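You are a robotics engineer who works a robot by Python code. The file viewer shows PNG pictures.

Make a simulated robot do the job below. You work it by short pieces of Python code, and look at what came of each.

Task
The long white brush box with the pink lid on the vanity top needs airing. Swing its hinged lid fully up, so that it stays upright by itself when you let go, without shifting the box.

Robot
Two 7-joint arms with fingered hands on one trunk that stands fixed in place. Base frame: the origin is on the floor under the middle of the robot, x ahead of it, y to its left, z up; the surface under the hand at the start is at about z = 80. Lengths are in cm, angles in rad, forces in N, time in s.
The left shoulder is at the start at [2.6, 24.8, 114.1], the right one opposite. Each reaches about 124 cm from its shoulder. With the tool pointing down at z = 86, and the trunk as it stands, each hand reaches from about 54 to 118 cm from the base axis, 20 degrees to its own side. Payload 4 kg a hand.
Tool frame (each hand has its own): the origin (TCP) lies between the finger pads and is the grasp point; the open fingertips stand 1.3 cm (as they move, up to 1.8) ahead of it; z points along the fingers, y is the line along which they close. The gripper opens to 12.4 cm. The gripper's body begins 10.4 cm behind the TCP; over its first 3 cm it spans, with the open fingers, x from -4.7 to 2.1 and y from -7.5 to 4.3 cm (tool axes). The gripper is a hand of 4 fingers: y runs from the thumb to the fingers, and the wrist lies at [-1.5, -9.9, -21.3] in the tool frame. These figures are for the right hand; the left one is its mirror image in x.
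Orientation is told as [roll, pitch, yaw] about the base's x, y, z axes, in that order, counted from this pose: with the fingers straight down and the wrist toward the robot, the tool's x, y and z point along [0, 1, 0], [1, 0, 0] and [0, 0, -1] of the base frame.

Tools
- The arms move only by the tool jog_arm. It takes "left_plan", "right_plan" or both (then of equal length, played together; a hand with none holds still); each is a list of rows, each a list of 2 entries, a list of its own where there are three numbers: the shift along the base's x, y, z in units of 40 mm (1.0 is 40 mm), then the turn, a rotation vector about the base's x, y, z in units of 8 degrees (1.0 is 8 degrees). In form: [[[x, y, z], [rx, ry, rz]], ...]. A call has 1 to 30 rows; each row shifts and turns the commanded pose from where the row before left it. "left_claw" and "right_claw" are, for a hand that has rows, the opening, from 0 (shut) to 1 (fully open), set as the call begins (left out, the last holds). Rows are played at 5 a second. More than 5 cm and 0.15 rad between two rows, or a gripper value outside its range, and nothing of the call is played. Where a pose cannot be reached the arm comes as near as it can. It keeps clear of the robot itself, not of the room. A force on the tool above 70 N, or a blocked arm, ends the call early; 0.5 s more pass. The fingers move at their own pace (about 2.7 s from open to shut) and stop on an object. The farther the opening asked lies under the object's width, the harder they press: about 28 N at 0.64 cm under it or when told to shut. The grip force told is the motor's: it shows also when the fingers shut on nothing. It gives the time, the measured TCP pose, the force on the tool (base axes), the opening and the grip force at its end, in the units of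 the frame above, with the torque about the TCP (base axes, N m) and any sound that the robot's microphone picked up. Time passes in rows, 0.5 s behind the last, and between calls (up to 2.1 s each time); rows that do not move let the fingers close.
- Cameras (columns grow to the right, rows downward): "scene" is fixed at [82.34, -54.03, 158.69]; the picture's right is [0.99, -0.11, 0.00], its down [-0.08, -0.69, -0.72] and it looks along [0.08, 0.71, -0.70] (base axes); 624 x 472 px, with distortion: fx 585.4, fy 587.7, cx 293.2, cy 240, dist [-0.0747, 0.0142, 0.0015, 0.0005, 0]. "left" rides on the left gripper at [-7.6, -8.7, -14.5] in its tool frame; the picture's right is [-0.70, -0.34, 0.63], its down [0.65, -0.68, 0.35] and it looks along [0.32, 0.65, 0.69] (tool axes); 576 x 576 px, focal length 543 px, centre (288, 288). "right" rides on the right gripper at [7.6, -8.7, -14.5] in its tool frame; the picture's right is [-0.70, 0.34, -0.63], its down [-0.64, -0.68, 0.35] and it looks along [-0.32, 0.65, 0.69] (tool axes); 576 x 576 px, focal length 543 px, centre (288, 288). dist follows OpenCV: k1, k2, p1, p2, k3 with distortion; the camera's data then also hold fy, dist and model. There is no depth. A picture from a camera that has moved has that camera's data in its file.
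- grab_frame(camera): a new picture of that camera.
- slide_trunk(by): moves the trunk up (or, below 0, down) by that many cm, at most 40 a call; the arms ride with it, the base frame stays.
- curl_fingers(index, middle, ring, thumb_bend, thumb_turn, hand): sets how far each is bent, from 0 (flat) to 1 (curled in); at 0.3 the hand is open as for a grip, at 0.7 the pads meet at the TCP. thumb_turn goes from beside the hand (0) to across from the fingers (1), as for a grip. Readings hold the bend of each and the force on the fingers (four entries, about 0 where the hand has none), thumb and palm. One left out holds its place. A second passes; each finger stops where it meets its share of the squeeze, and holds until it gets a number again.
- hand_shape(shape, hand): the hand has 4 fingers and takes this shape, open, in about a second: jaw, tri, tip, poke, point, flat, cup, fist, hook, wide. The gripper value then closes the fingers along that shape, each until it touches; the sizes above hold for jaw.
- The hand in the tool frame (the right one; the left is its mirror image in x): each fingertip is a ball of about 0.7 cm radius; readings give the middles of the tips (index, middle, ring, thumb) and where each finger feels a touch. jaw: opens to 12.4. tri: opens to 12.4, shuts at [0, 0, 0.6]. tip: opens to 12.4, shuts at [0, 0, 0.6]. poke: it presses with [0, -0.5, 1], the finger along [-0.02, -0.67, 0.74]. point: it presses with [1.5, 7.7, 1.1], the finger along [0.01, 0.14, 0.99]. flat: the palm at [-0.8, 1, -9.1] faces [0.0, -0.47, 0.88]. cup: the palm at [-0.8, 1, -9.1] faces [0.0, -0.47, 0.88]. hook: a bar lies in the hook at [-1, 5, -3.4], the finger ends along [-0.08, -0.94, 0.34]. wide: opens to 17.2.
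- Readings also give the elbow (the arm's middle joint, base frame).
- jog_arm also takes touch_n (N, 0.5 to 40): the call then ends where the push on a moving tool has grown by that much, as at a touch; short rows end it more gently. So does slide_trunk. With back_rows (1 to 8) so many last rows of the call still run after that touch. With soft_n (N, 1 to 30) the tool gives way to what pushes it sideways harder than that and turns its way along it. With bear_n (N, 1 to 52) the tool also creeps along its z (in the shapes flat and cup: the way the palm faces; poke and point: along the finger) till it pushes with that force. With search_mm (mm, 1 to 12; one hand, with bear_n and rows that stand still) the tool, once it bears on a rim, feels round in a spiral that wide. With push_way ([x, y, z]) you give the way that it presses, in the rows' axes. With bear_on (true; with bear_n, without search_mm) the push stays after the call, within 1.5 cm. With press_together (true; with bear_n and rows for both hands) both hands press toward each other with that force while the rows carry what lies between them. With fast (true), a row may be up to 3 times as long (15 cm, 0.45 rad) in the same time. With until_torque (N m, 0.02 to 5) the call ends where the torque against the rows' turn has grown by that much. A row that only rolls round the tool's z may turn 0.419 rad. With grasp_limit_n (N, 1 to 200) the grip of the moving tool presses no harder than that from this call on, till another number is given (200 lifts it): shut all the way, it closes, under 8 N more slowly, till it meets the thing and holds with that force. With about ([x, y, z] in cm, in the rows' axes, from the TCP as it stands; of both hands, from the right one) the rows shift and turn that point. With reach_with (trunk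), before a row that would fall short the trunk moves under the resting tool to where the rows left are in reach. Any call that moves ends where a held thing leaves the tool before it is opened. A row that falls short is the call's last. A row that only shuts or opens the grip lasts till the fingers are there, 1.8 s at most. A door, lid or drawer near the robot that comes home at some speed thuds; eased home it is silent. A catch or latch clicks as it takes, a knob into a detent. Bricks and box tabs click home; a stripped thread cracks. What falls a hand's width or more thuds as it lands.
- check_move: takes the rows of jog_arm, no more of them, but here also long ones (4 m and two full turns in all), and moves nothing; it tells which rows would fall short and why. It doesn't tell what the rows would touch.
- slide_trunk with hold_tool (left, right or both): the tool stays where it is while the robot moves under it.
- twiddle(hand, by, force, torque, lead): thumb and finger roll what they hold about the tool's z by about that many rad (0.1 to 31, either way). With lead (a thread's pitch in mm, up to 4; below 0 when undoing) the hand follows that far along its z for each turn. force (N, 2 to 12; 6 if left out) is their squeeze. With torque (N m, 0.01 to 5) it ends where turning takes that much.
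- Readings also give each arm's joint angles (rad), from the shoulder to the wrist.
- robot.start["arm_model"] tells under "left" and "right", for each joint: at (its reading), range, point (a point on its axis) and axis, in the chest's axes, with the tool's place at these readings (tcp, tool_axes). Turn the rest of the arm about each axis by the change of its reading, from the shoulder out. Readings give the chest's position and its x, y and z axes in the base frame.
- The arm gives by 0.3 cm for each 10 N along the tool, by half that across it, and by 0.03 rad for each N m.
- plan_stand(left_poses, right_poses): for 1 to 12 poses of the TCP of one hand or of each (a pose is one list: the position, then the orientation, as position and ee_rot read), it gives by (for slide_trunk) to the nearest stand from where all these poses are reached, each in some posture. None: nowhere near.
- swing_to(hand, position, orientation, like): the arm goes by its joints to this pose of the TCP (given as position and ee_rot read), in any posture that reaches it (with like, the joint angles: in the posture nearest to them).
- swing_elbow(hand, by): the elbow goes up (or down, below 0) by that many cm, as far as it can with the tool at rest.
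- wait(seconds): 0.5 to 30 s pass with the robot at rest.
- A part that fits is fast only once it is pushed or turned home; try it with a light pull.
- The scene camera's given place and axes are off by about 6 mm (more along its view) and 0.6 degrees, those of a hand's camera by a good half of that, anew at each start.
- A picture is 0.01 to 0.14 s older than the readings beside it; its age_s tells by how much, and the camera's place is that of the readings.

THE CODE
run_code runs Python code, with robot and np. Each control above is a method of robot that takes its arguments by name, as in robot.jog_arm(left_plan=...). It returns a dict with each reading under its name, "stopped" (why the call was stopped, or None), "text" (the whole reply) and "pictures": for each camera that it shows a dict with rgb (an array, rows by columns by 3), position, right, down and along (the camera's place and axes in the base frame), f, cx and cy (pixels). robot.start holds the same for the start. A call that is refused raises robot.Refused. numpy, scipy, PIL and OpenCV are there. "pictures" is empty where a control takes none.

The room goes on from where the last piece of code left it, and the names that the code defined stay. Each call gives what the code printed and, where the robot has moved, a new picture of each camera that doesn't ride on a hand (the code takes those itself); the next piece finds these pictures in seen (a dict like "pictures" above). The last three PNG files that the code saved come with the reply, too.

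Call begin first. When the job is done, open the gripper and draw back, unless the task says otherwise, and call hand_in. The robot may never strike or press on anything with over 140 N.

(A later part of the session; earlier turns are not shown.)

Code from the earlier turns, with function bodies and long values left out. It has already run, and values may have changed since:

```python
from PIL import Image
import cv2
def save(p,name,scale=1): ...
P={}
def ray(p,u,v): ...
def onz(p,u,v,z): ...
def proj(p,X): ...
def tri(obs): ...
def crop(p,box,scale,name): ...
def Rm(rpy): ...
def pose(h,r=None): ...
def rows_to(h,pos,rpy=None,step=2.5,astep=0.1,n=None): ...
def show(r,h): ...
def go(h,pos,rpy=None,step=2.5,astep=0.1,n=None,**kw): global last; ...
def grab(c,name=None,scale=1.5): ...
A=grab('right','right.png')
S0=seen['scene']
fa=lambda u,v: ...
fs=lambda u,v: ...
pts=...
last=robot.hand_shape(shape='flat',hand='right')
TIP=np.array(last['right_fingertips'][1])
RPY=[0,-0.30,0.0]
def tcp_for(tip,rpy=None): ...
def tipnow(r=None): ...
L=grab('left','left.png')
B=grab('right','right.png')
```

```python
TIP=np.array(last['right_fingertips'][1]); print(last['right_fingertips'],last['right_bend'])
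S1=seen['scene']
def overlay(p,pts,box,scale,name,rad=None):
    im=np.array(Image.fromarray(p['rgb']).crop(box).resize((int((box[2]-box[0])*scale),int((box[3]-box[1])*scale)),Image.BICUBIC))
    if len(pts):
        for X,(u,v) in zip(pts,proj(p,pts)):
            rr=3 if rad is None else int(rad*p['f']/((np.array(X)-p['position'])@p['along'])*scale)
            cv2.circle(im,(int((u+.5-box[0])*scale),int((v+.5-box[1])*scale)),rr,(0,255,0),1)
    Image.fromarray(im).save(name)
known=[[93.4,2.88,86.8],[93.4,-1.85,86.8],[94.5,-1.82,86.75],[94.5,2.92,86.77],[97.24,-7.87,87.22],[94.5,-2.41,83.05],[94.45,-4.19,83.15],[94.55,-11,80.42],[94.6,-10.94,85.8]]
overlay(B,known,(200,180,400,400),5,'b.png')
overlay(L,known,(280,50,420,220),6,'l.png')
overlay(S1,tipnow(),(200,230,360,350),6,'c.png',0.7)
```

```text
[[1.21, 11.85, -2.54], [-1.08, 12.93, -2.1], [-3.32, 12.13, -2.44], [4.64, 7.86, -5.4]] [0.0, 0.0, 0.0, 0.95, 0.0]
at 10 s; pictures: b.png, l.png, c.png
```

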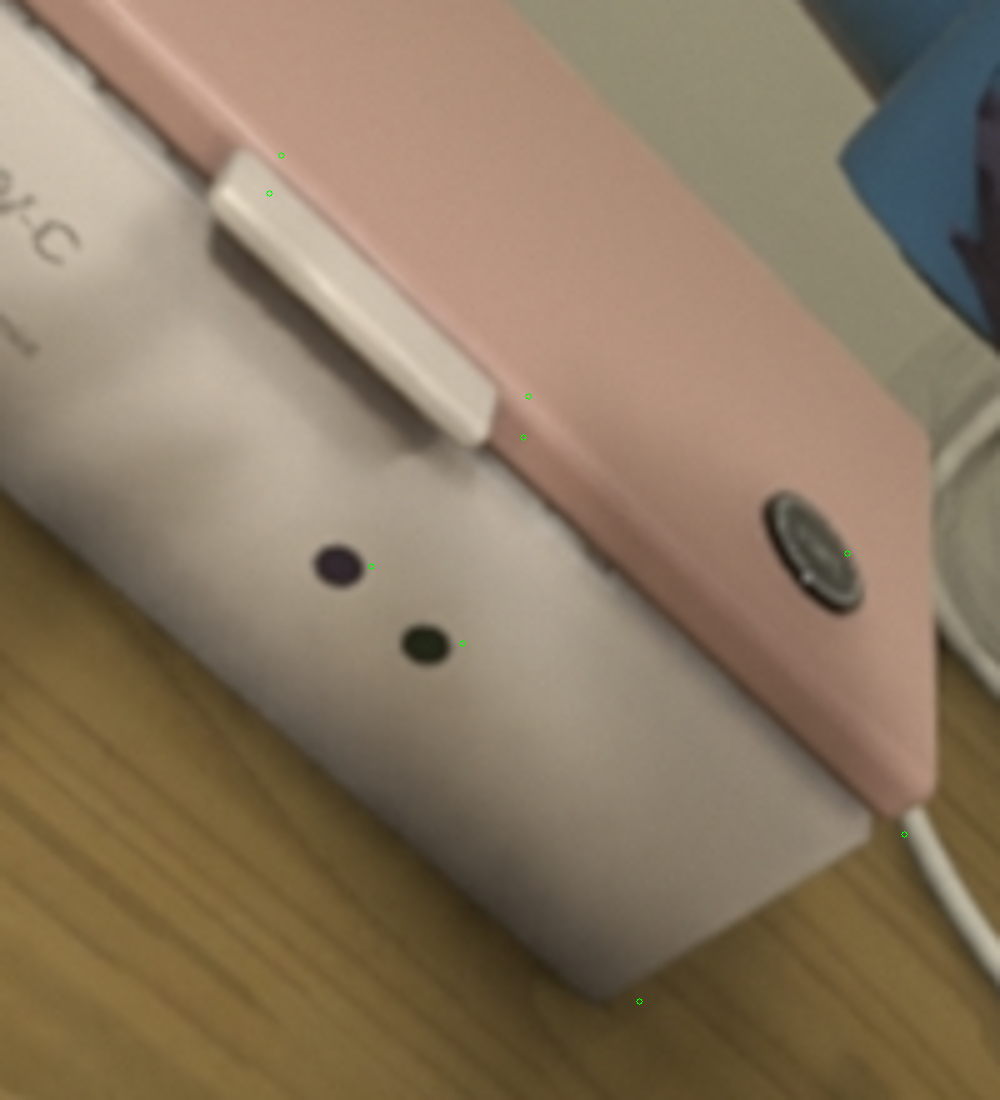

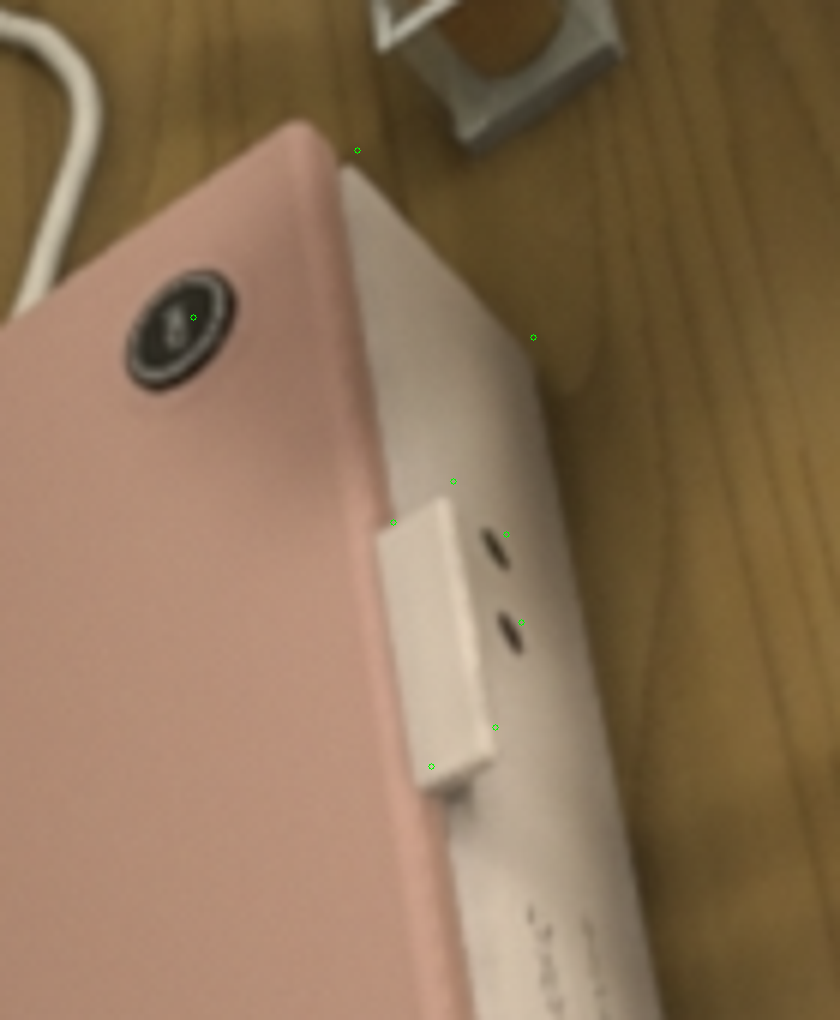

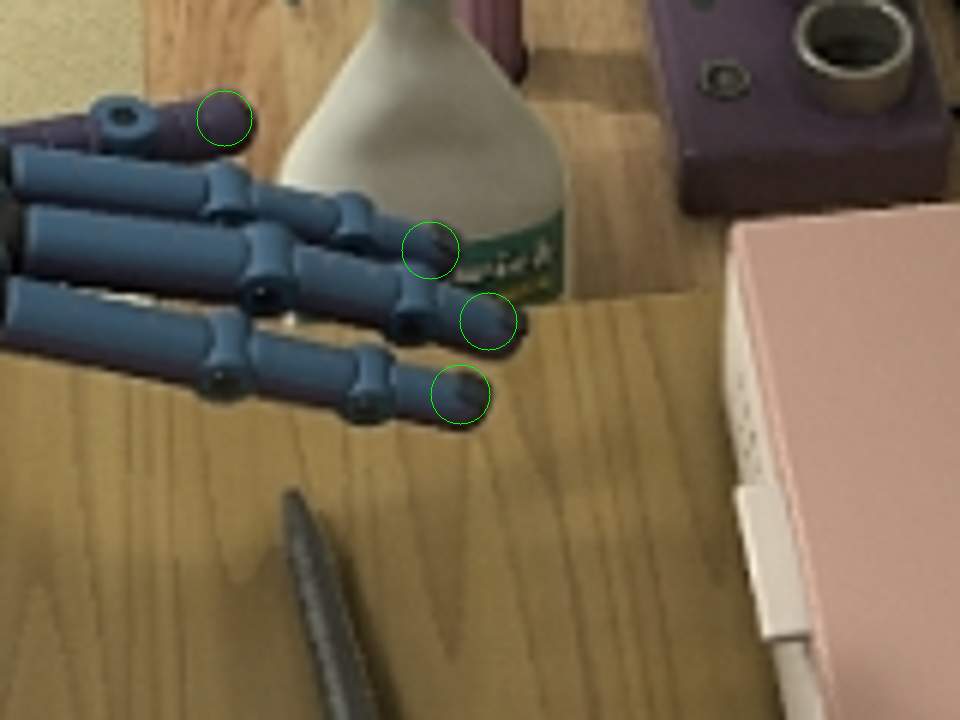

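```python
fb=lambda u,v:(B,200+u/5-.5,180+v/5-.5)
fl=lambda u,v:(L,280+u/6-.5,50+v/6-.5)
ex=dict(button=((815,550),(180,329)),tabFL=((224,188),(487,750)),tabFR=((482,432),(440,499)),tabBR=((498,390),(378,535)),tabBL=((243,148),(418,783)),led1=((339,566),(496,548)),led2=((426,644),(511,633)))
ex['led1'],ex['led2']=(ex['led1'][0],(511,633)),(ex['led2'][0],(496,548))
for k,(b,l) in ex.items():
    a,s_=pts[k]; print(k,*tri([fa(*a),fs(*s_),fb(*b),fl(*l)]))
go('right',tcp_for([90.5,0.7,89]),RPY,touch_n=4)
go('right',tcp_for([91.5,0.7,84.7]),RPY,step=1.0,touch_n=3)
print(tipnow())
L=grab('left'); B=grab('right','right.png'); S=grab('scene')
overlay(L,tipnow(),(280,40,480,240),5,'l.png',0.7)
overlay(S,tipnow(),(250,270,390,390),7,'c.png',0.7)
```

```text
button [97.41 -7.74 87.  ] [0.24, 0.19, 0.24, 0.25]
tabFL [93.58  3.12 86.49] [0.25, 0.2, 0.24, 0.19]
tabFR [93.59 -1.67 86.52] [0.28, 0.22, 0.26, 0.25]
tabBR [94.69 -1.68 86.56] [0.26, 0.2, 0.22, 0.22]
tabBL [94.65  3.12 86.54] [0.22, 0.16, 0.24, 0.24]
led1 [94.63 -2.28 82.81] [0.23, 0.2, 0.24, 0.23]
led2 [94.6  -4.04 82.88] [0.28, 0.26, 0.26, 0.23]
t 13.8 stopped None | right [78.78, 1.76, 83.15] [0.0, -0.297, 0.004] F [-1.4, -0.9, -0.7] T [0.0, -0.01, 0.02] ff [0.0, 0.0, 0.0, 0.0, 0.0, 0.0] elbow [46.53, -44.82, 94.64]
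t 16.0 stopped None | right [79.91, 1.92, 78.72] [0.001, -0.298, -0.002] F [0.4, 0.1, -1.0] T [0.0, 0.01, -0.06] ff [0.0, 0.0, 0.0, 0.0, 0.0, 0.0] elbow [46.69, -44.8, 94.86]
[[90.49  3.11 84.63]
 [91.65  0.81 84.52]
 [90.78 -1.42 84.61]
 [85.85  6.54 86.19]]
at 16 s; pictures: scene, right.png, l.png, c.png
```

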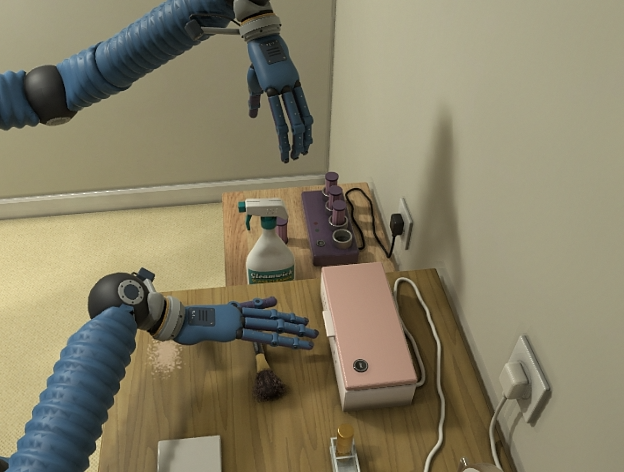

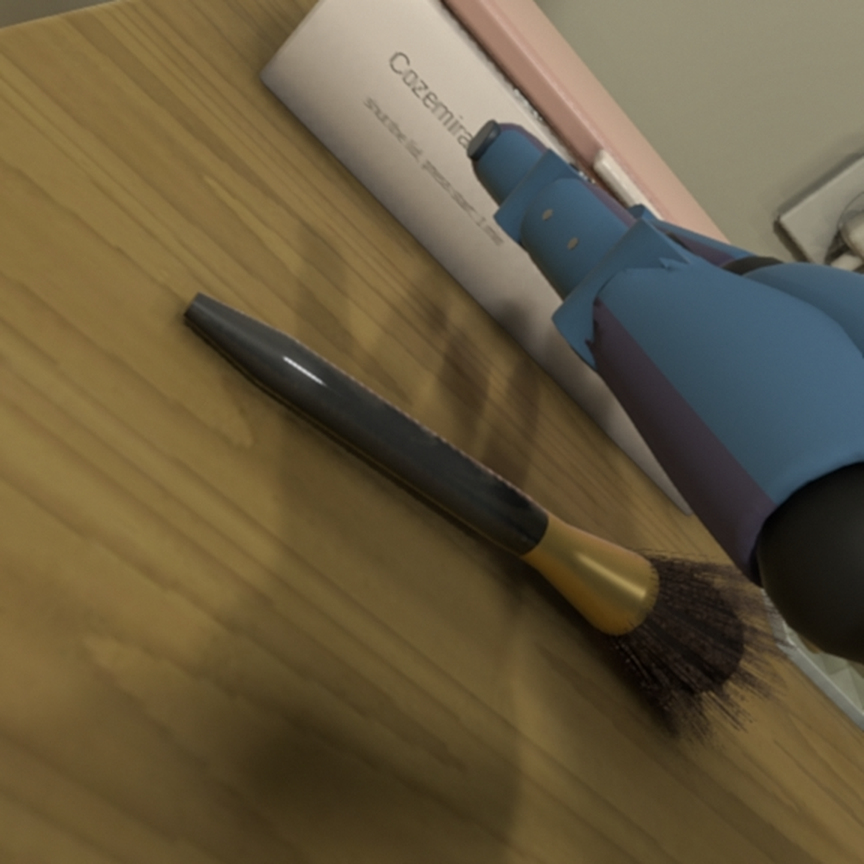

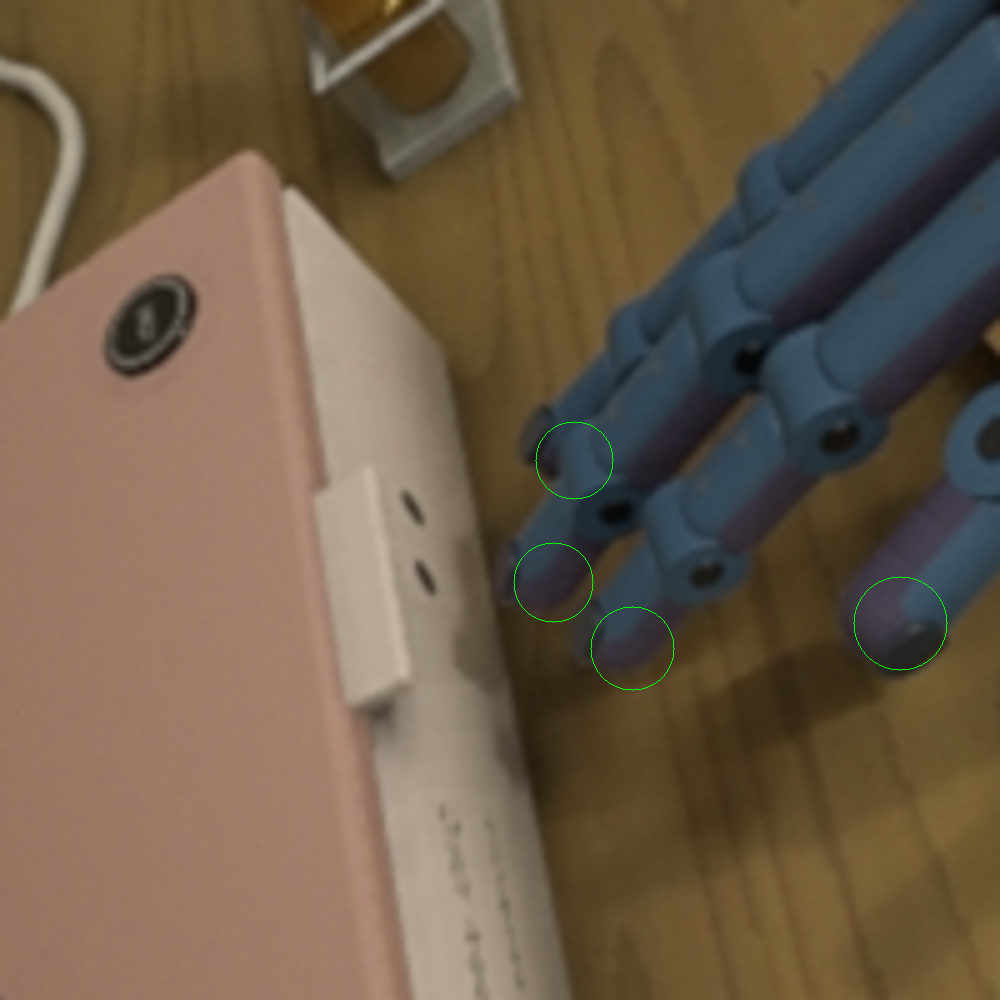

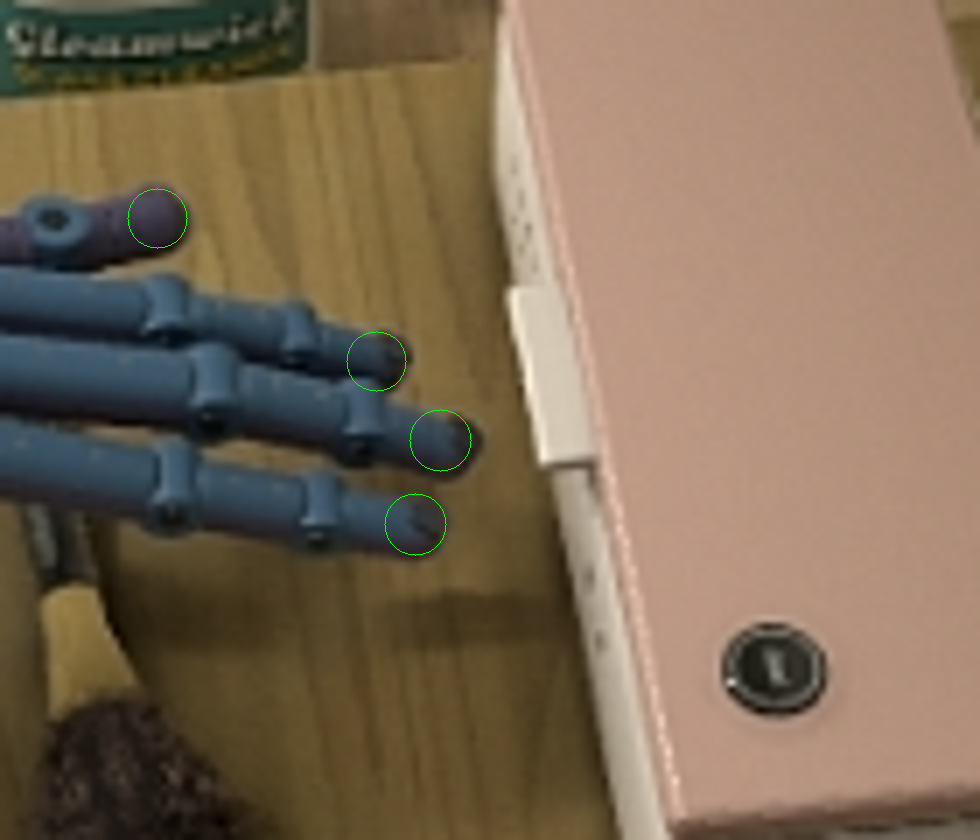

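```python
def look(boxL=(280,40,480,240),boxS=(280,250,440,420)):
    global L,S
    L=grab('left'); S=grab('scene')
    overlay(L,tipnow(),boxL,1000/(boxL[2]-boxL[0]),'l.png',0.7)
    overlay(S,tipnow(),boxS,960/(boxS[2]-boxS[0]),'c.png',0.7)
    print('tips',tipnow().round(2).tolist(),last['right_bend'])
go('right',tcp_for([93.4,0.8,84.8]),RPY,step=0.2,touch_n=2)
look()
```

```text
t 18.2 stopped None | right [81.68, 1.93, 78.93] [0.0, -0.296, -0.002] F [-0.2, 0.3, 0.7] T [0.03, 0.01, 0.0] ff [0.0, 0.0, 0.1, 0.1, 0.0, 0.0] elbow [47.18, -44.15, 95.06]
tips [[92.28, 3.12, 84.82], [93.43, 0.83, 84.71], [92.56, -1.41, 84.8], [87.63, 6.56, 86.39]] [0.0, 0.0, 0.0, 0.95, 0.0]
at 18 s; pictures: scene, l.png, c.png
```

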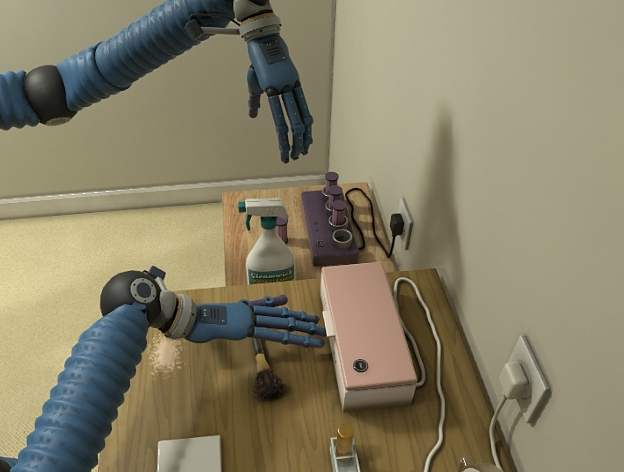

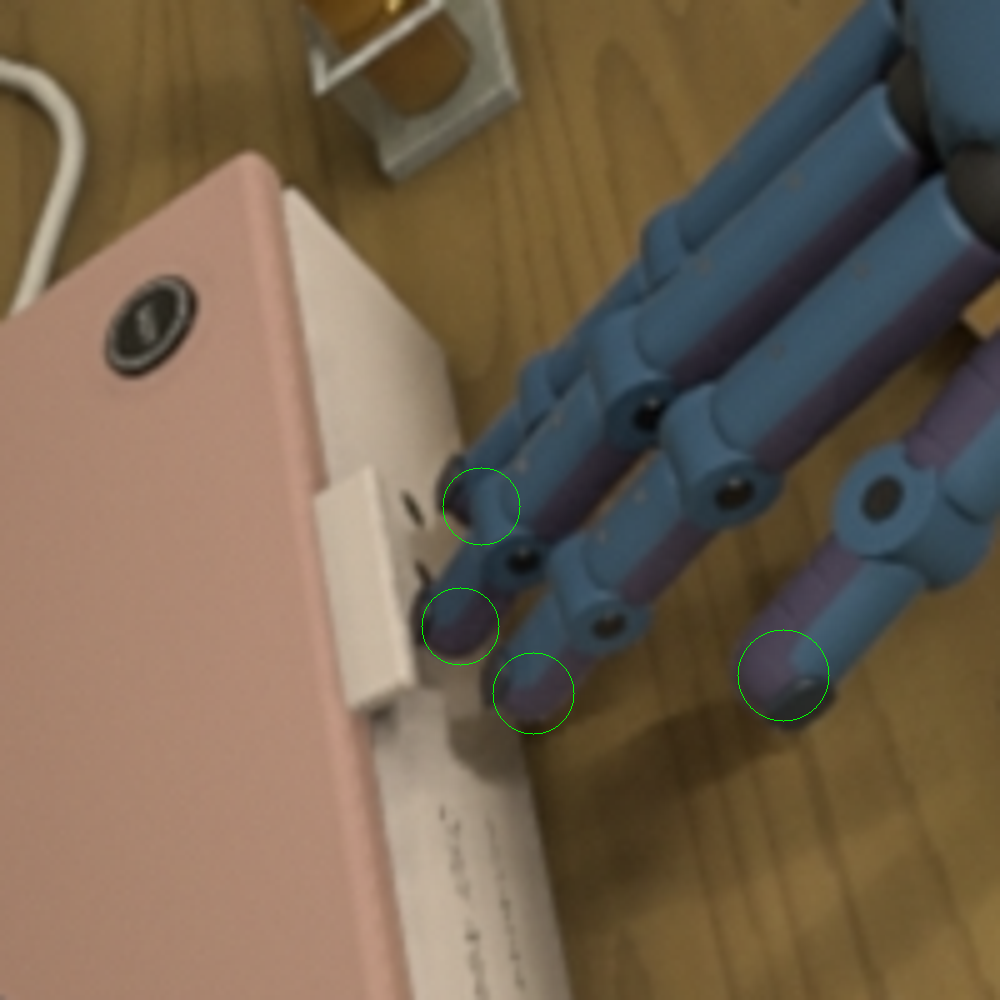

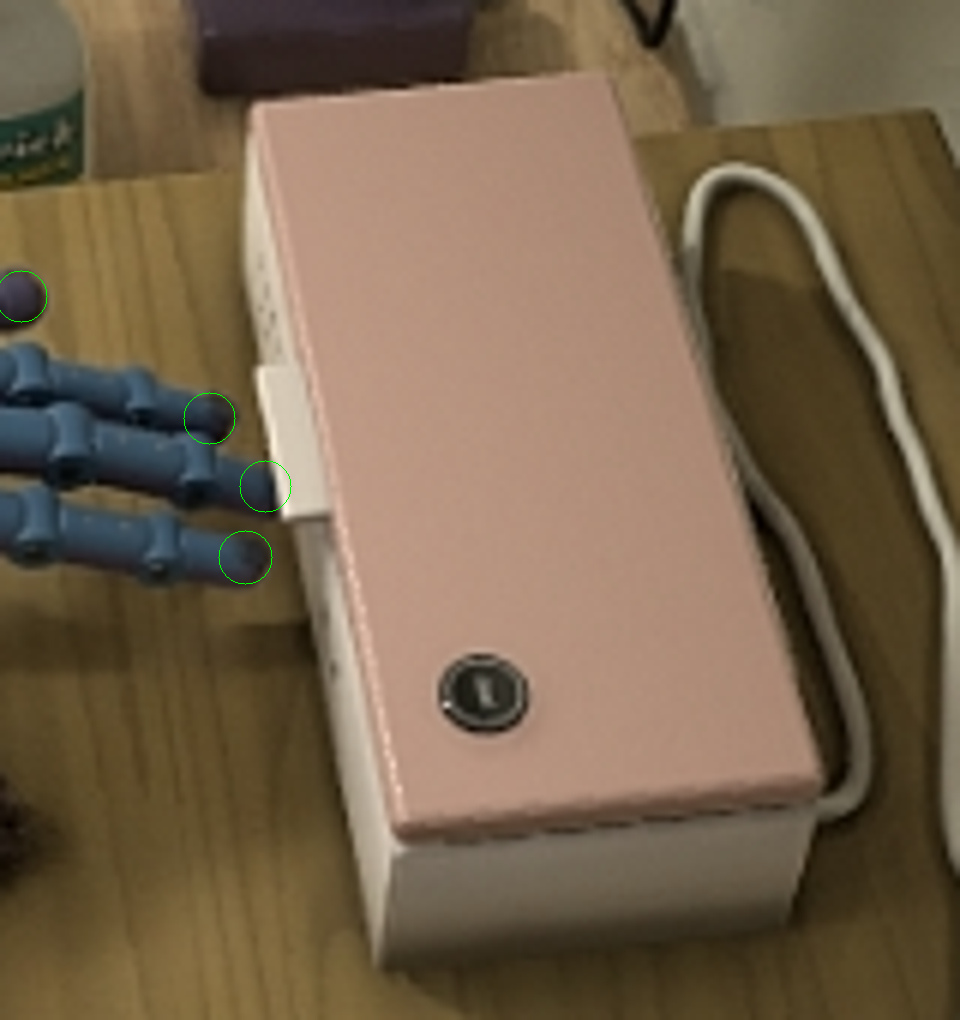

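```python
go('right',tcp_for([93.65,0.8,84.9]),RPY,step=0.1,touch_n=2)
print(tipnow()[1])
go('right',tcp_for([93.8,0.8,86.8]),RPY,step=0.2,touch_n=4)
look()
```

```text
t 19.2 stopped None | right [82.05, 2.01, 79.04] [-0.003, -0.308, -0.004] F [1.0, 1.6, -0.1] T [0.0, 0.0, 0.06] ff [0.1, 0.0, 0.0, 0.0, 0.0, 0.0] elbow [47.36, -44.36, 95.51]
[93.73  0.89 84.96]
t 21.7 stopped None | right [81.95, 1.78, 80.96] [-0.004, -0.302, -0.002] F [-0.9, -0.3, -0.7] T [0.0, 0.06, 0.0] ff [0.1, 0.5, 0.0, 0.1, 0.1, 0.0] elbow [47.73, -44.7, 96.2]
tips [[92.51, 2.98, 86.9], [93.81, 0.64, 86.96], [92.79, -1.55, 86.91], [87.86, 6.43, 88.44]] [0.0, 0.0, 0.0, 0.95, 0.0]
at 22 s; pictures: scene, l.png, c.png
```

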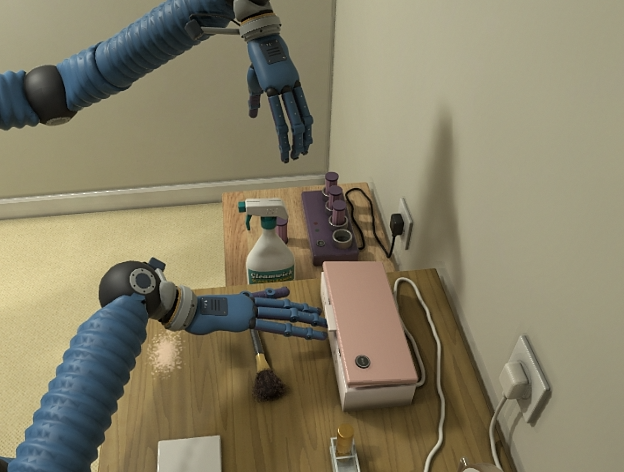

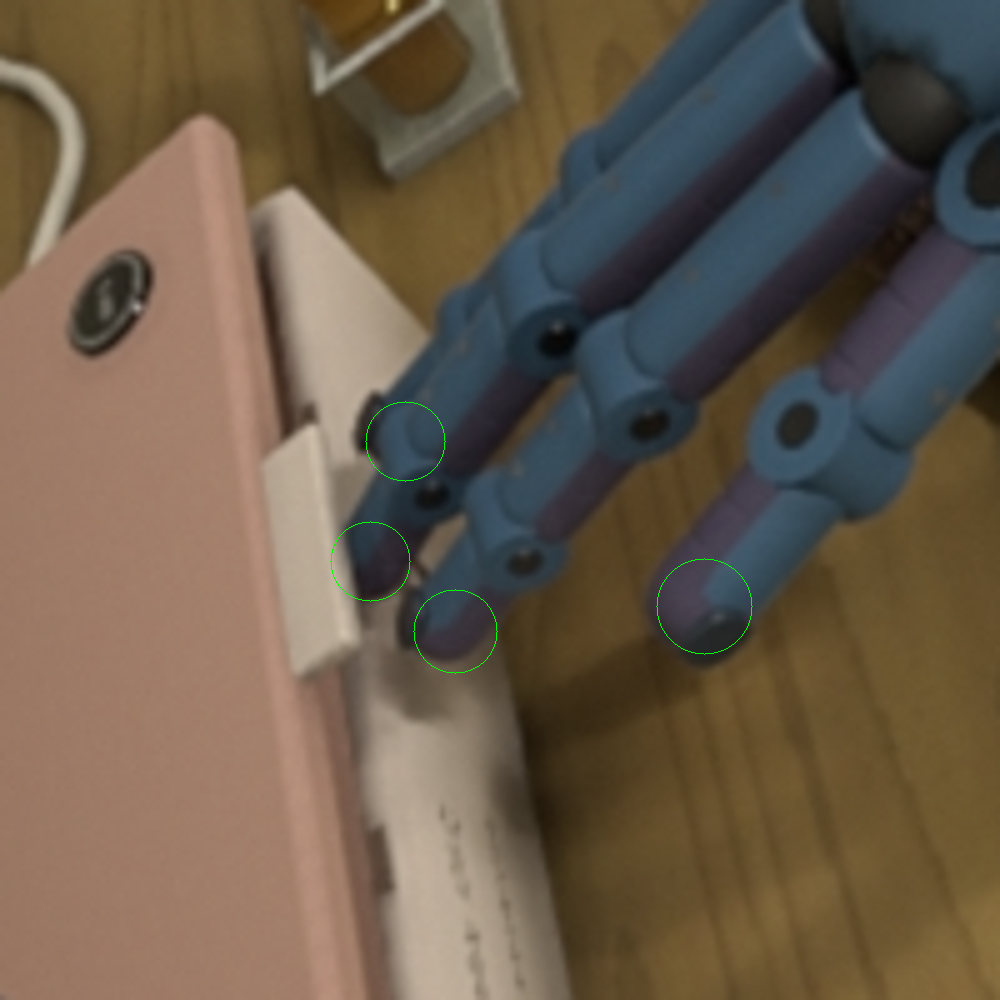

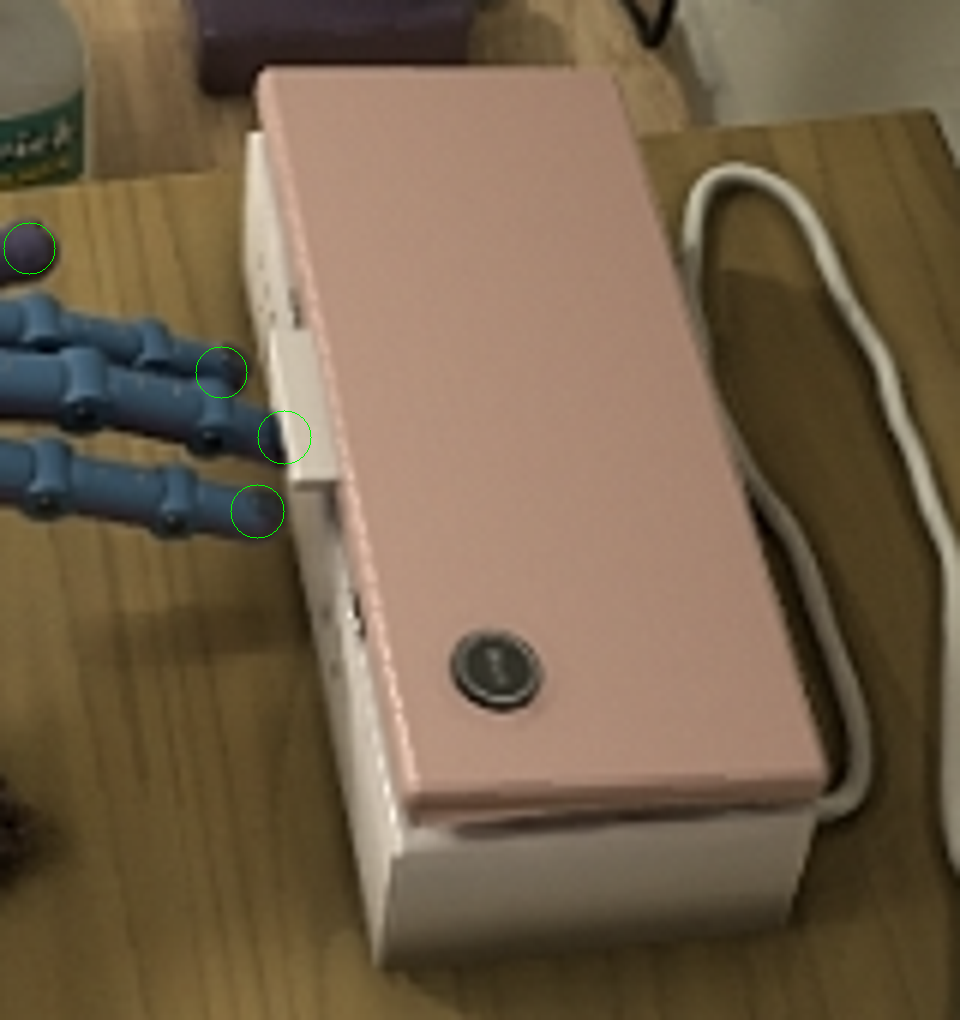

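```python
H=np.array([105.0,85.7])
def polar():
    t=tipnow()[1]; d=np.array([H[0]-t[0],t[2]-H[1]]); return np.degrees(np.arctan2(d[1],d[0])),np.linalg.norm(d)
def arc(a1,r1,da=1.5,touch=2.5,y=0.7):
    global last
    a0,r0=polar(); n=int(np.ceil(abs(a1-a0)/da)); t=tipnow()[1]; y0=t[1]; rows=[]
    for i in range(1,n+1):
        a=np.radians(a0+(a1-a0)*i/n); r=r0+(r1-r0)*i/n
        q=np.array([H[0]-r*np.cos(a),y0+(y-y0)*i/n,H[1]+r*np.sin(a)])
        rows.append([((q-t)/4).tolist(),[0,0,0]]); t=q
    last=robot.jog_arm(right_plan=rows,touch_n=touch); show(last,'right'); print('polar',polar())
print(polar())
arc(28,11.2)
look(boxL=(230,20,450,240),boxS=(280,220,450,420))
```

```text
(np.float64(6.44420687686377), np.float64(11.262424381599082))
t 25.2 stopped None | right [83.24, 1.79, 85.02] [-0.003, -0.297, 0.008] F [0.3, 0.9, 0.1] T [0.0, 0.02, 0.03] ff [0.1, 0.1, 0.1, 0.0, 0.0, 0.0] elbow [48.31, -43.86, 98.51]
polar (np.float64(25.951510250643125), np.float64(11.177720268963272))
tips [[93.82, 3.09, 90.91], [94.95, 0.89, 90.59], [94.15, -1.44, 90.91], [89.14, 6.49, 92.47]] [0.0, 0.01, 0.0, 0.95, 0.0]
at 25 s; pictures: scene, l.png, c.png
```

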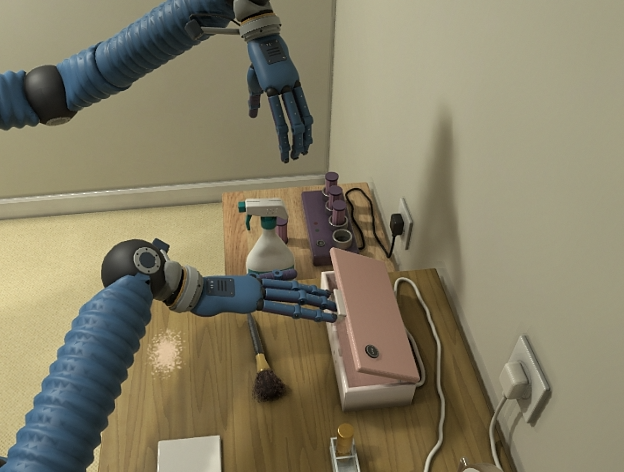

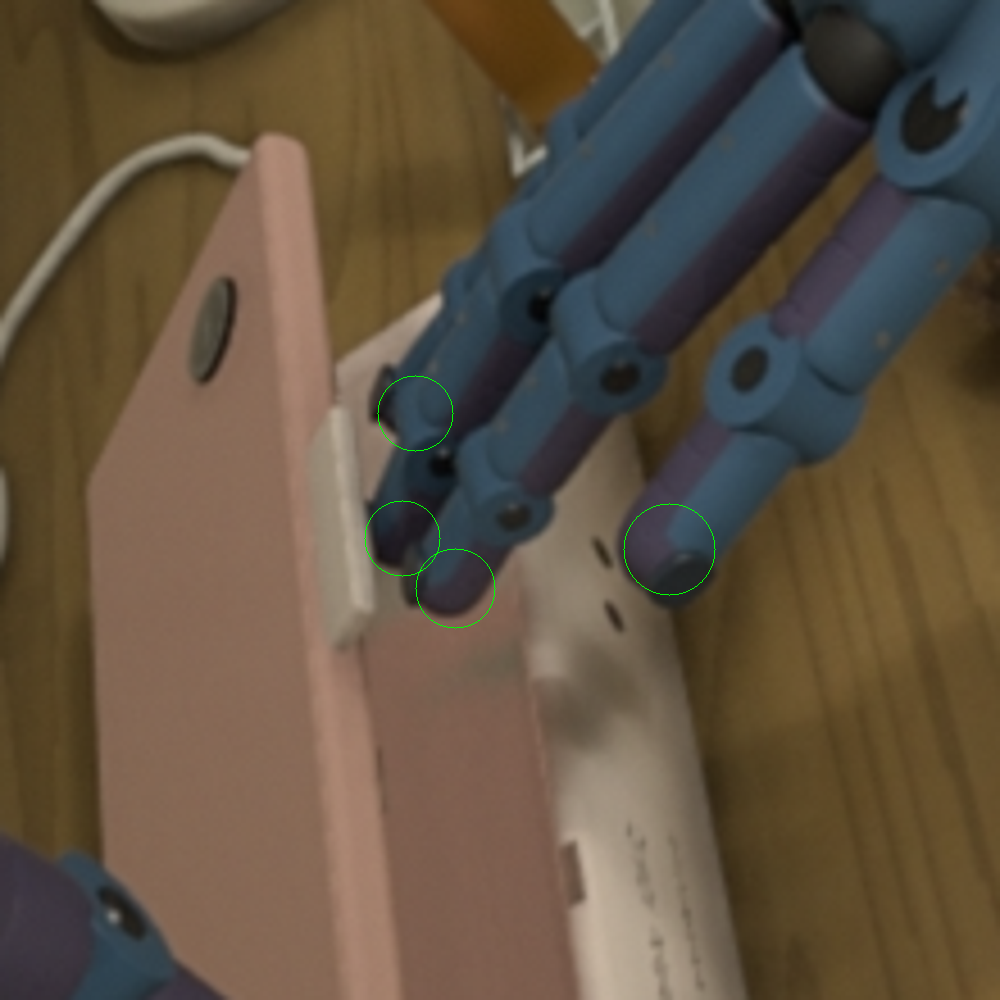

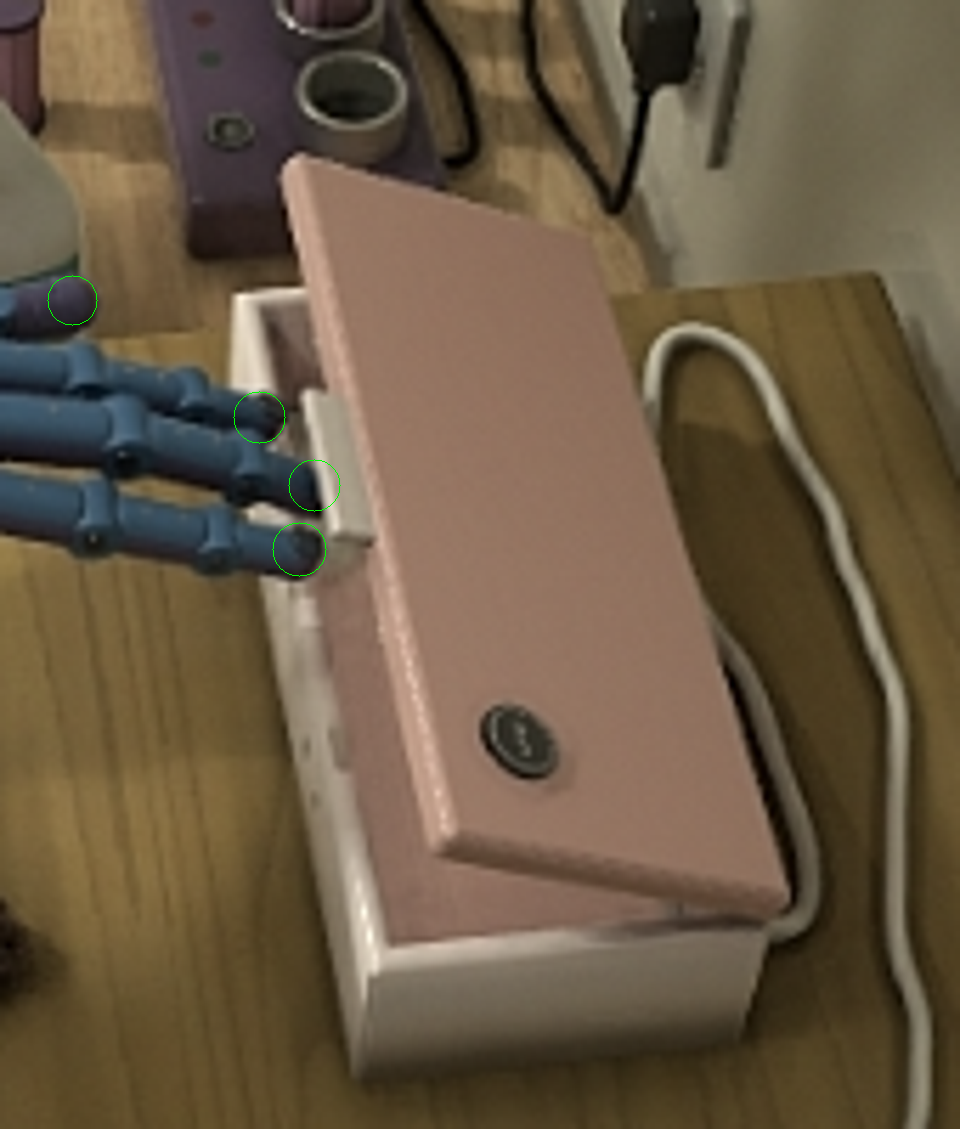

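```python
def ony(p,u,v,y):
    o,d=ray(p,u,v); return o+d*(y-o[1])/d[1]
k=960/170
g=lambda u,v:(S,280+u/k-.5,220+v/k-.5)
print('button0',ony(*fs(423,752),-7.8),'now',ony(*g(519,740),-7.8))
print('tabFR0',ony(*fs(226,574),-1.75),'now',ony(*g(338,537),-1.75))
print('FR0',ony(*fs(342,885),-10.8),'now',ony(*g(447,838),-10.8))
print('BR0',ony(*fs(757,838),-10.8),'now',ony(*g(784,890),-10.8))
print('base0',onz(*fs(318,1027),80.2),'now',onz(*g(357,1077),80.2))
arc(50,11.1)
look(boxL=(180,0,420,240),boxS=(280,210,450,420))
```

```text
button0 [97.29 -7.8  87.43] now [98.64 -7.8  90.72]
tabFR0 [93.48 -1.75 86.99] now [95.08 -1.75 91.69]
FR0 [ 94.82 -10.8   86.82] now [ 96.19 -10.8   91.35]
BR0 [104.8  -10.8   86.96] now [105.11 -10.8   87.43]
base0 [ 94.67 -10.72  80.2 ] now [ 94.72 -10.65  80.2 ]
t 29.1 stopped None | right [86.13, 1.53, 88.5] [-0.004, -0.301, 0.007] F [0.1, 1.4, -0.2] T [0.01, -0.05, -0.03] ff [0.0, 1.0, 0.0, 0.0, 0.1, 0.0] elbow [49.68, -43.26, 100.74]
polar (np.float64(51.39517502564022), np.float64(11.049746993453548))
tips [[96.69, 2.82, 94.43], [98.11, 0.51, 94.34], [97.01, -1.7, 94.44], [92.01, 6.23, 95.97]] [0.0, 0.0, 0.0, 0.95, 0.0]
at 29 s; pictures: scene, l.png, c.png
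```

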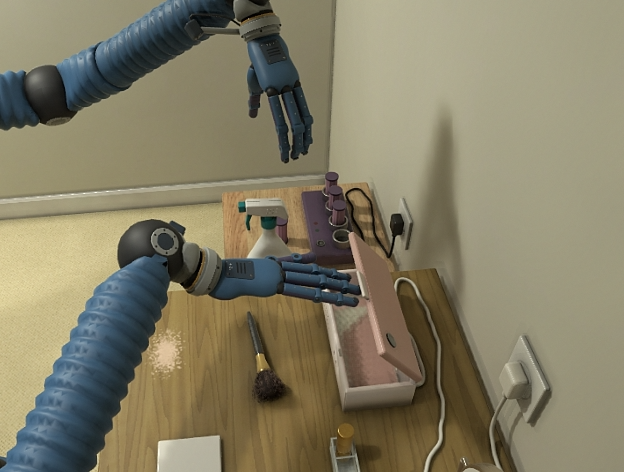

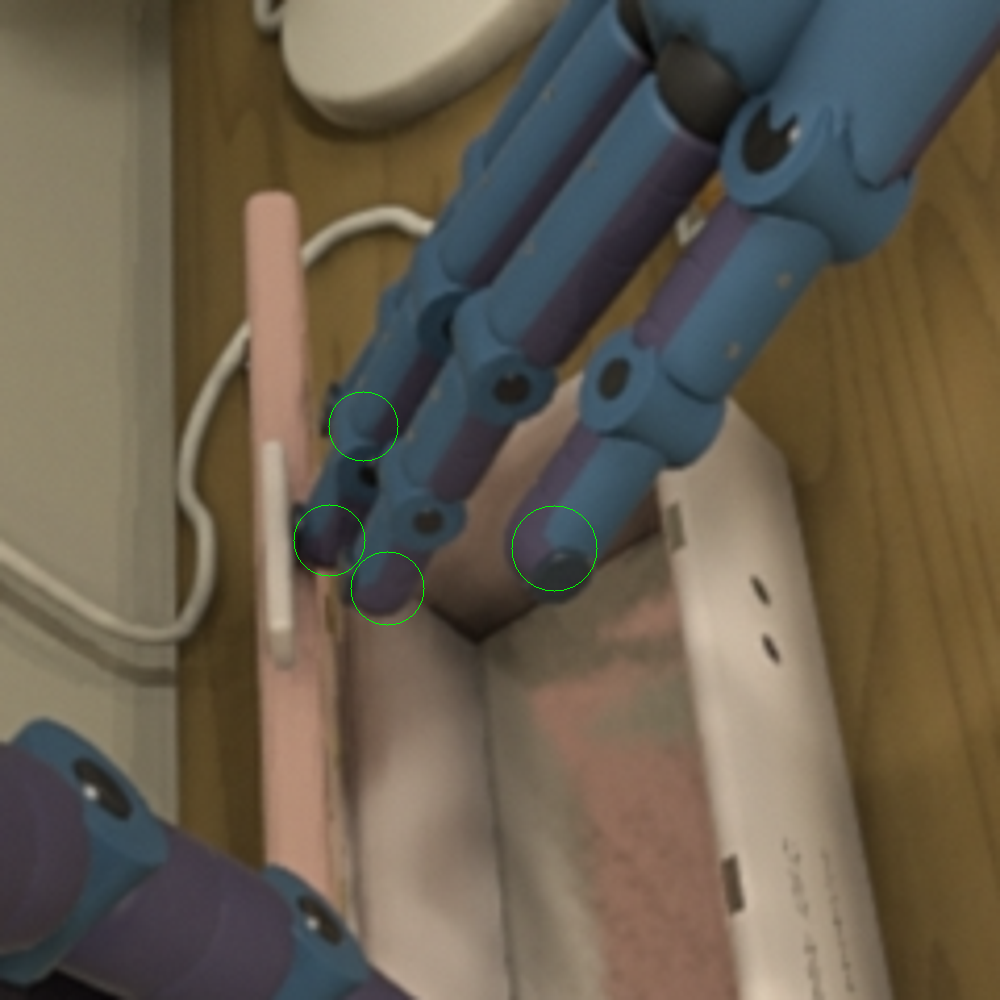

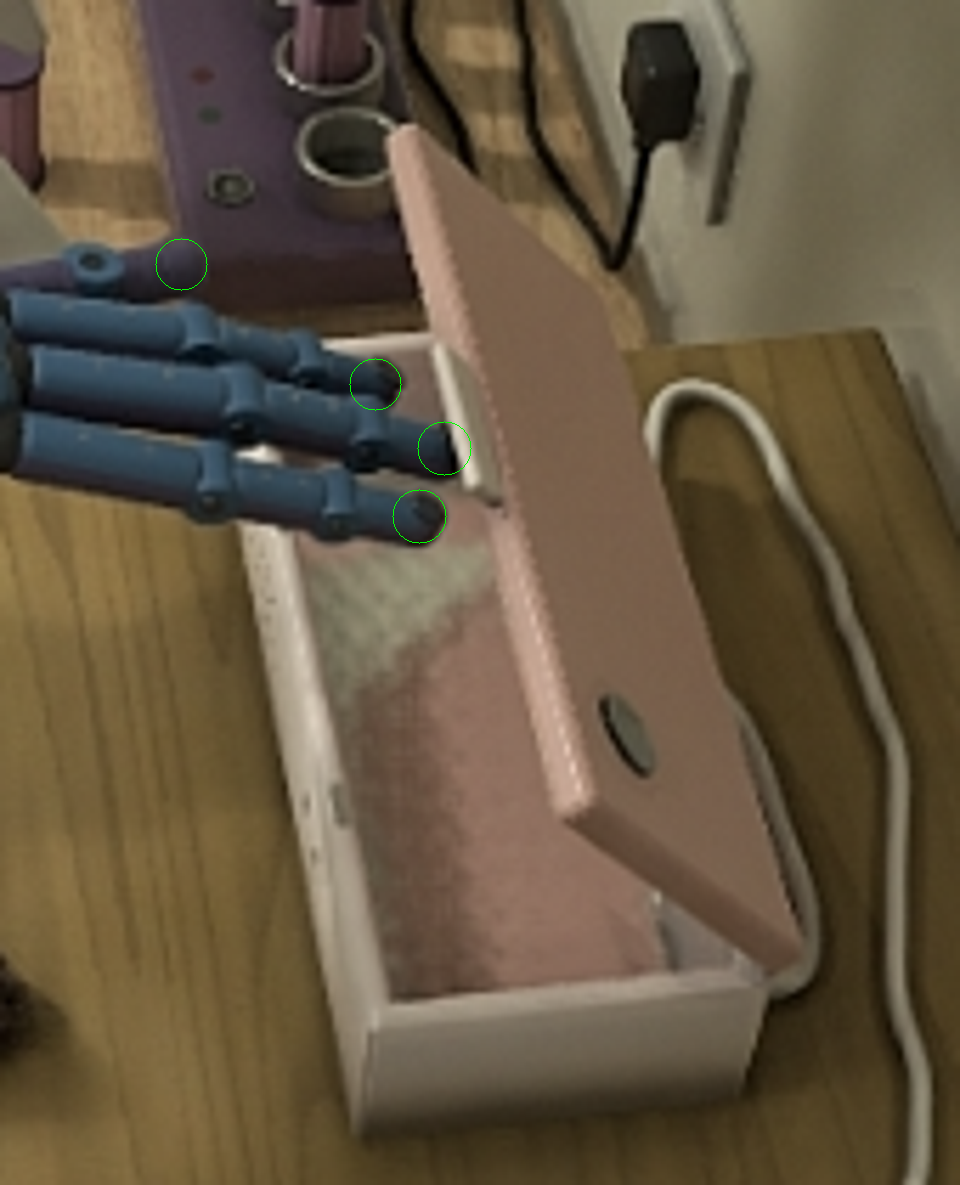

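```python
arc(74,11.15,touch=2.5)
look(boxL=(130,0,400,270),boxS=(280,210,450,420))
```

```text
t 32.8 stopped None | right [90.06, 1.73, 90.69] [-0.004, -0.301, 0.007] F [-0.9, -0.3, -0.4] T [0.04, 0.0, -0.01] ff [0.0, 0.4, 0.0, 0.0, 0.0, 0.0] elbow [50.63, -41.96, 102.52]
polar (np.float64(73.8639908174765), np.float64(11.239191686911925))
tips [[100.62, 3.02, 96.62], [101.88, 0.78, 96.5], [100.94, -1.5, 96.63], [95.94, 6.43, 98.16]] [0.0, 0.0, 0.0, 0.95, 0.0]
at 33 s; pictures: scene, l.png, c.png
```

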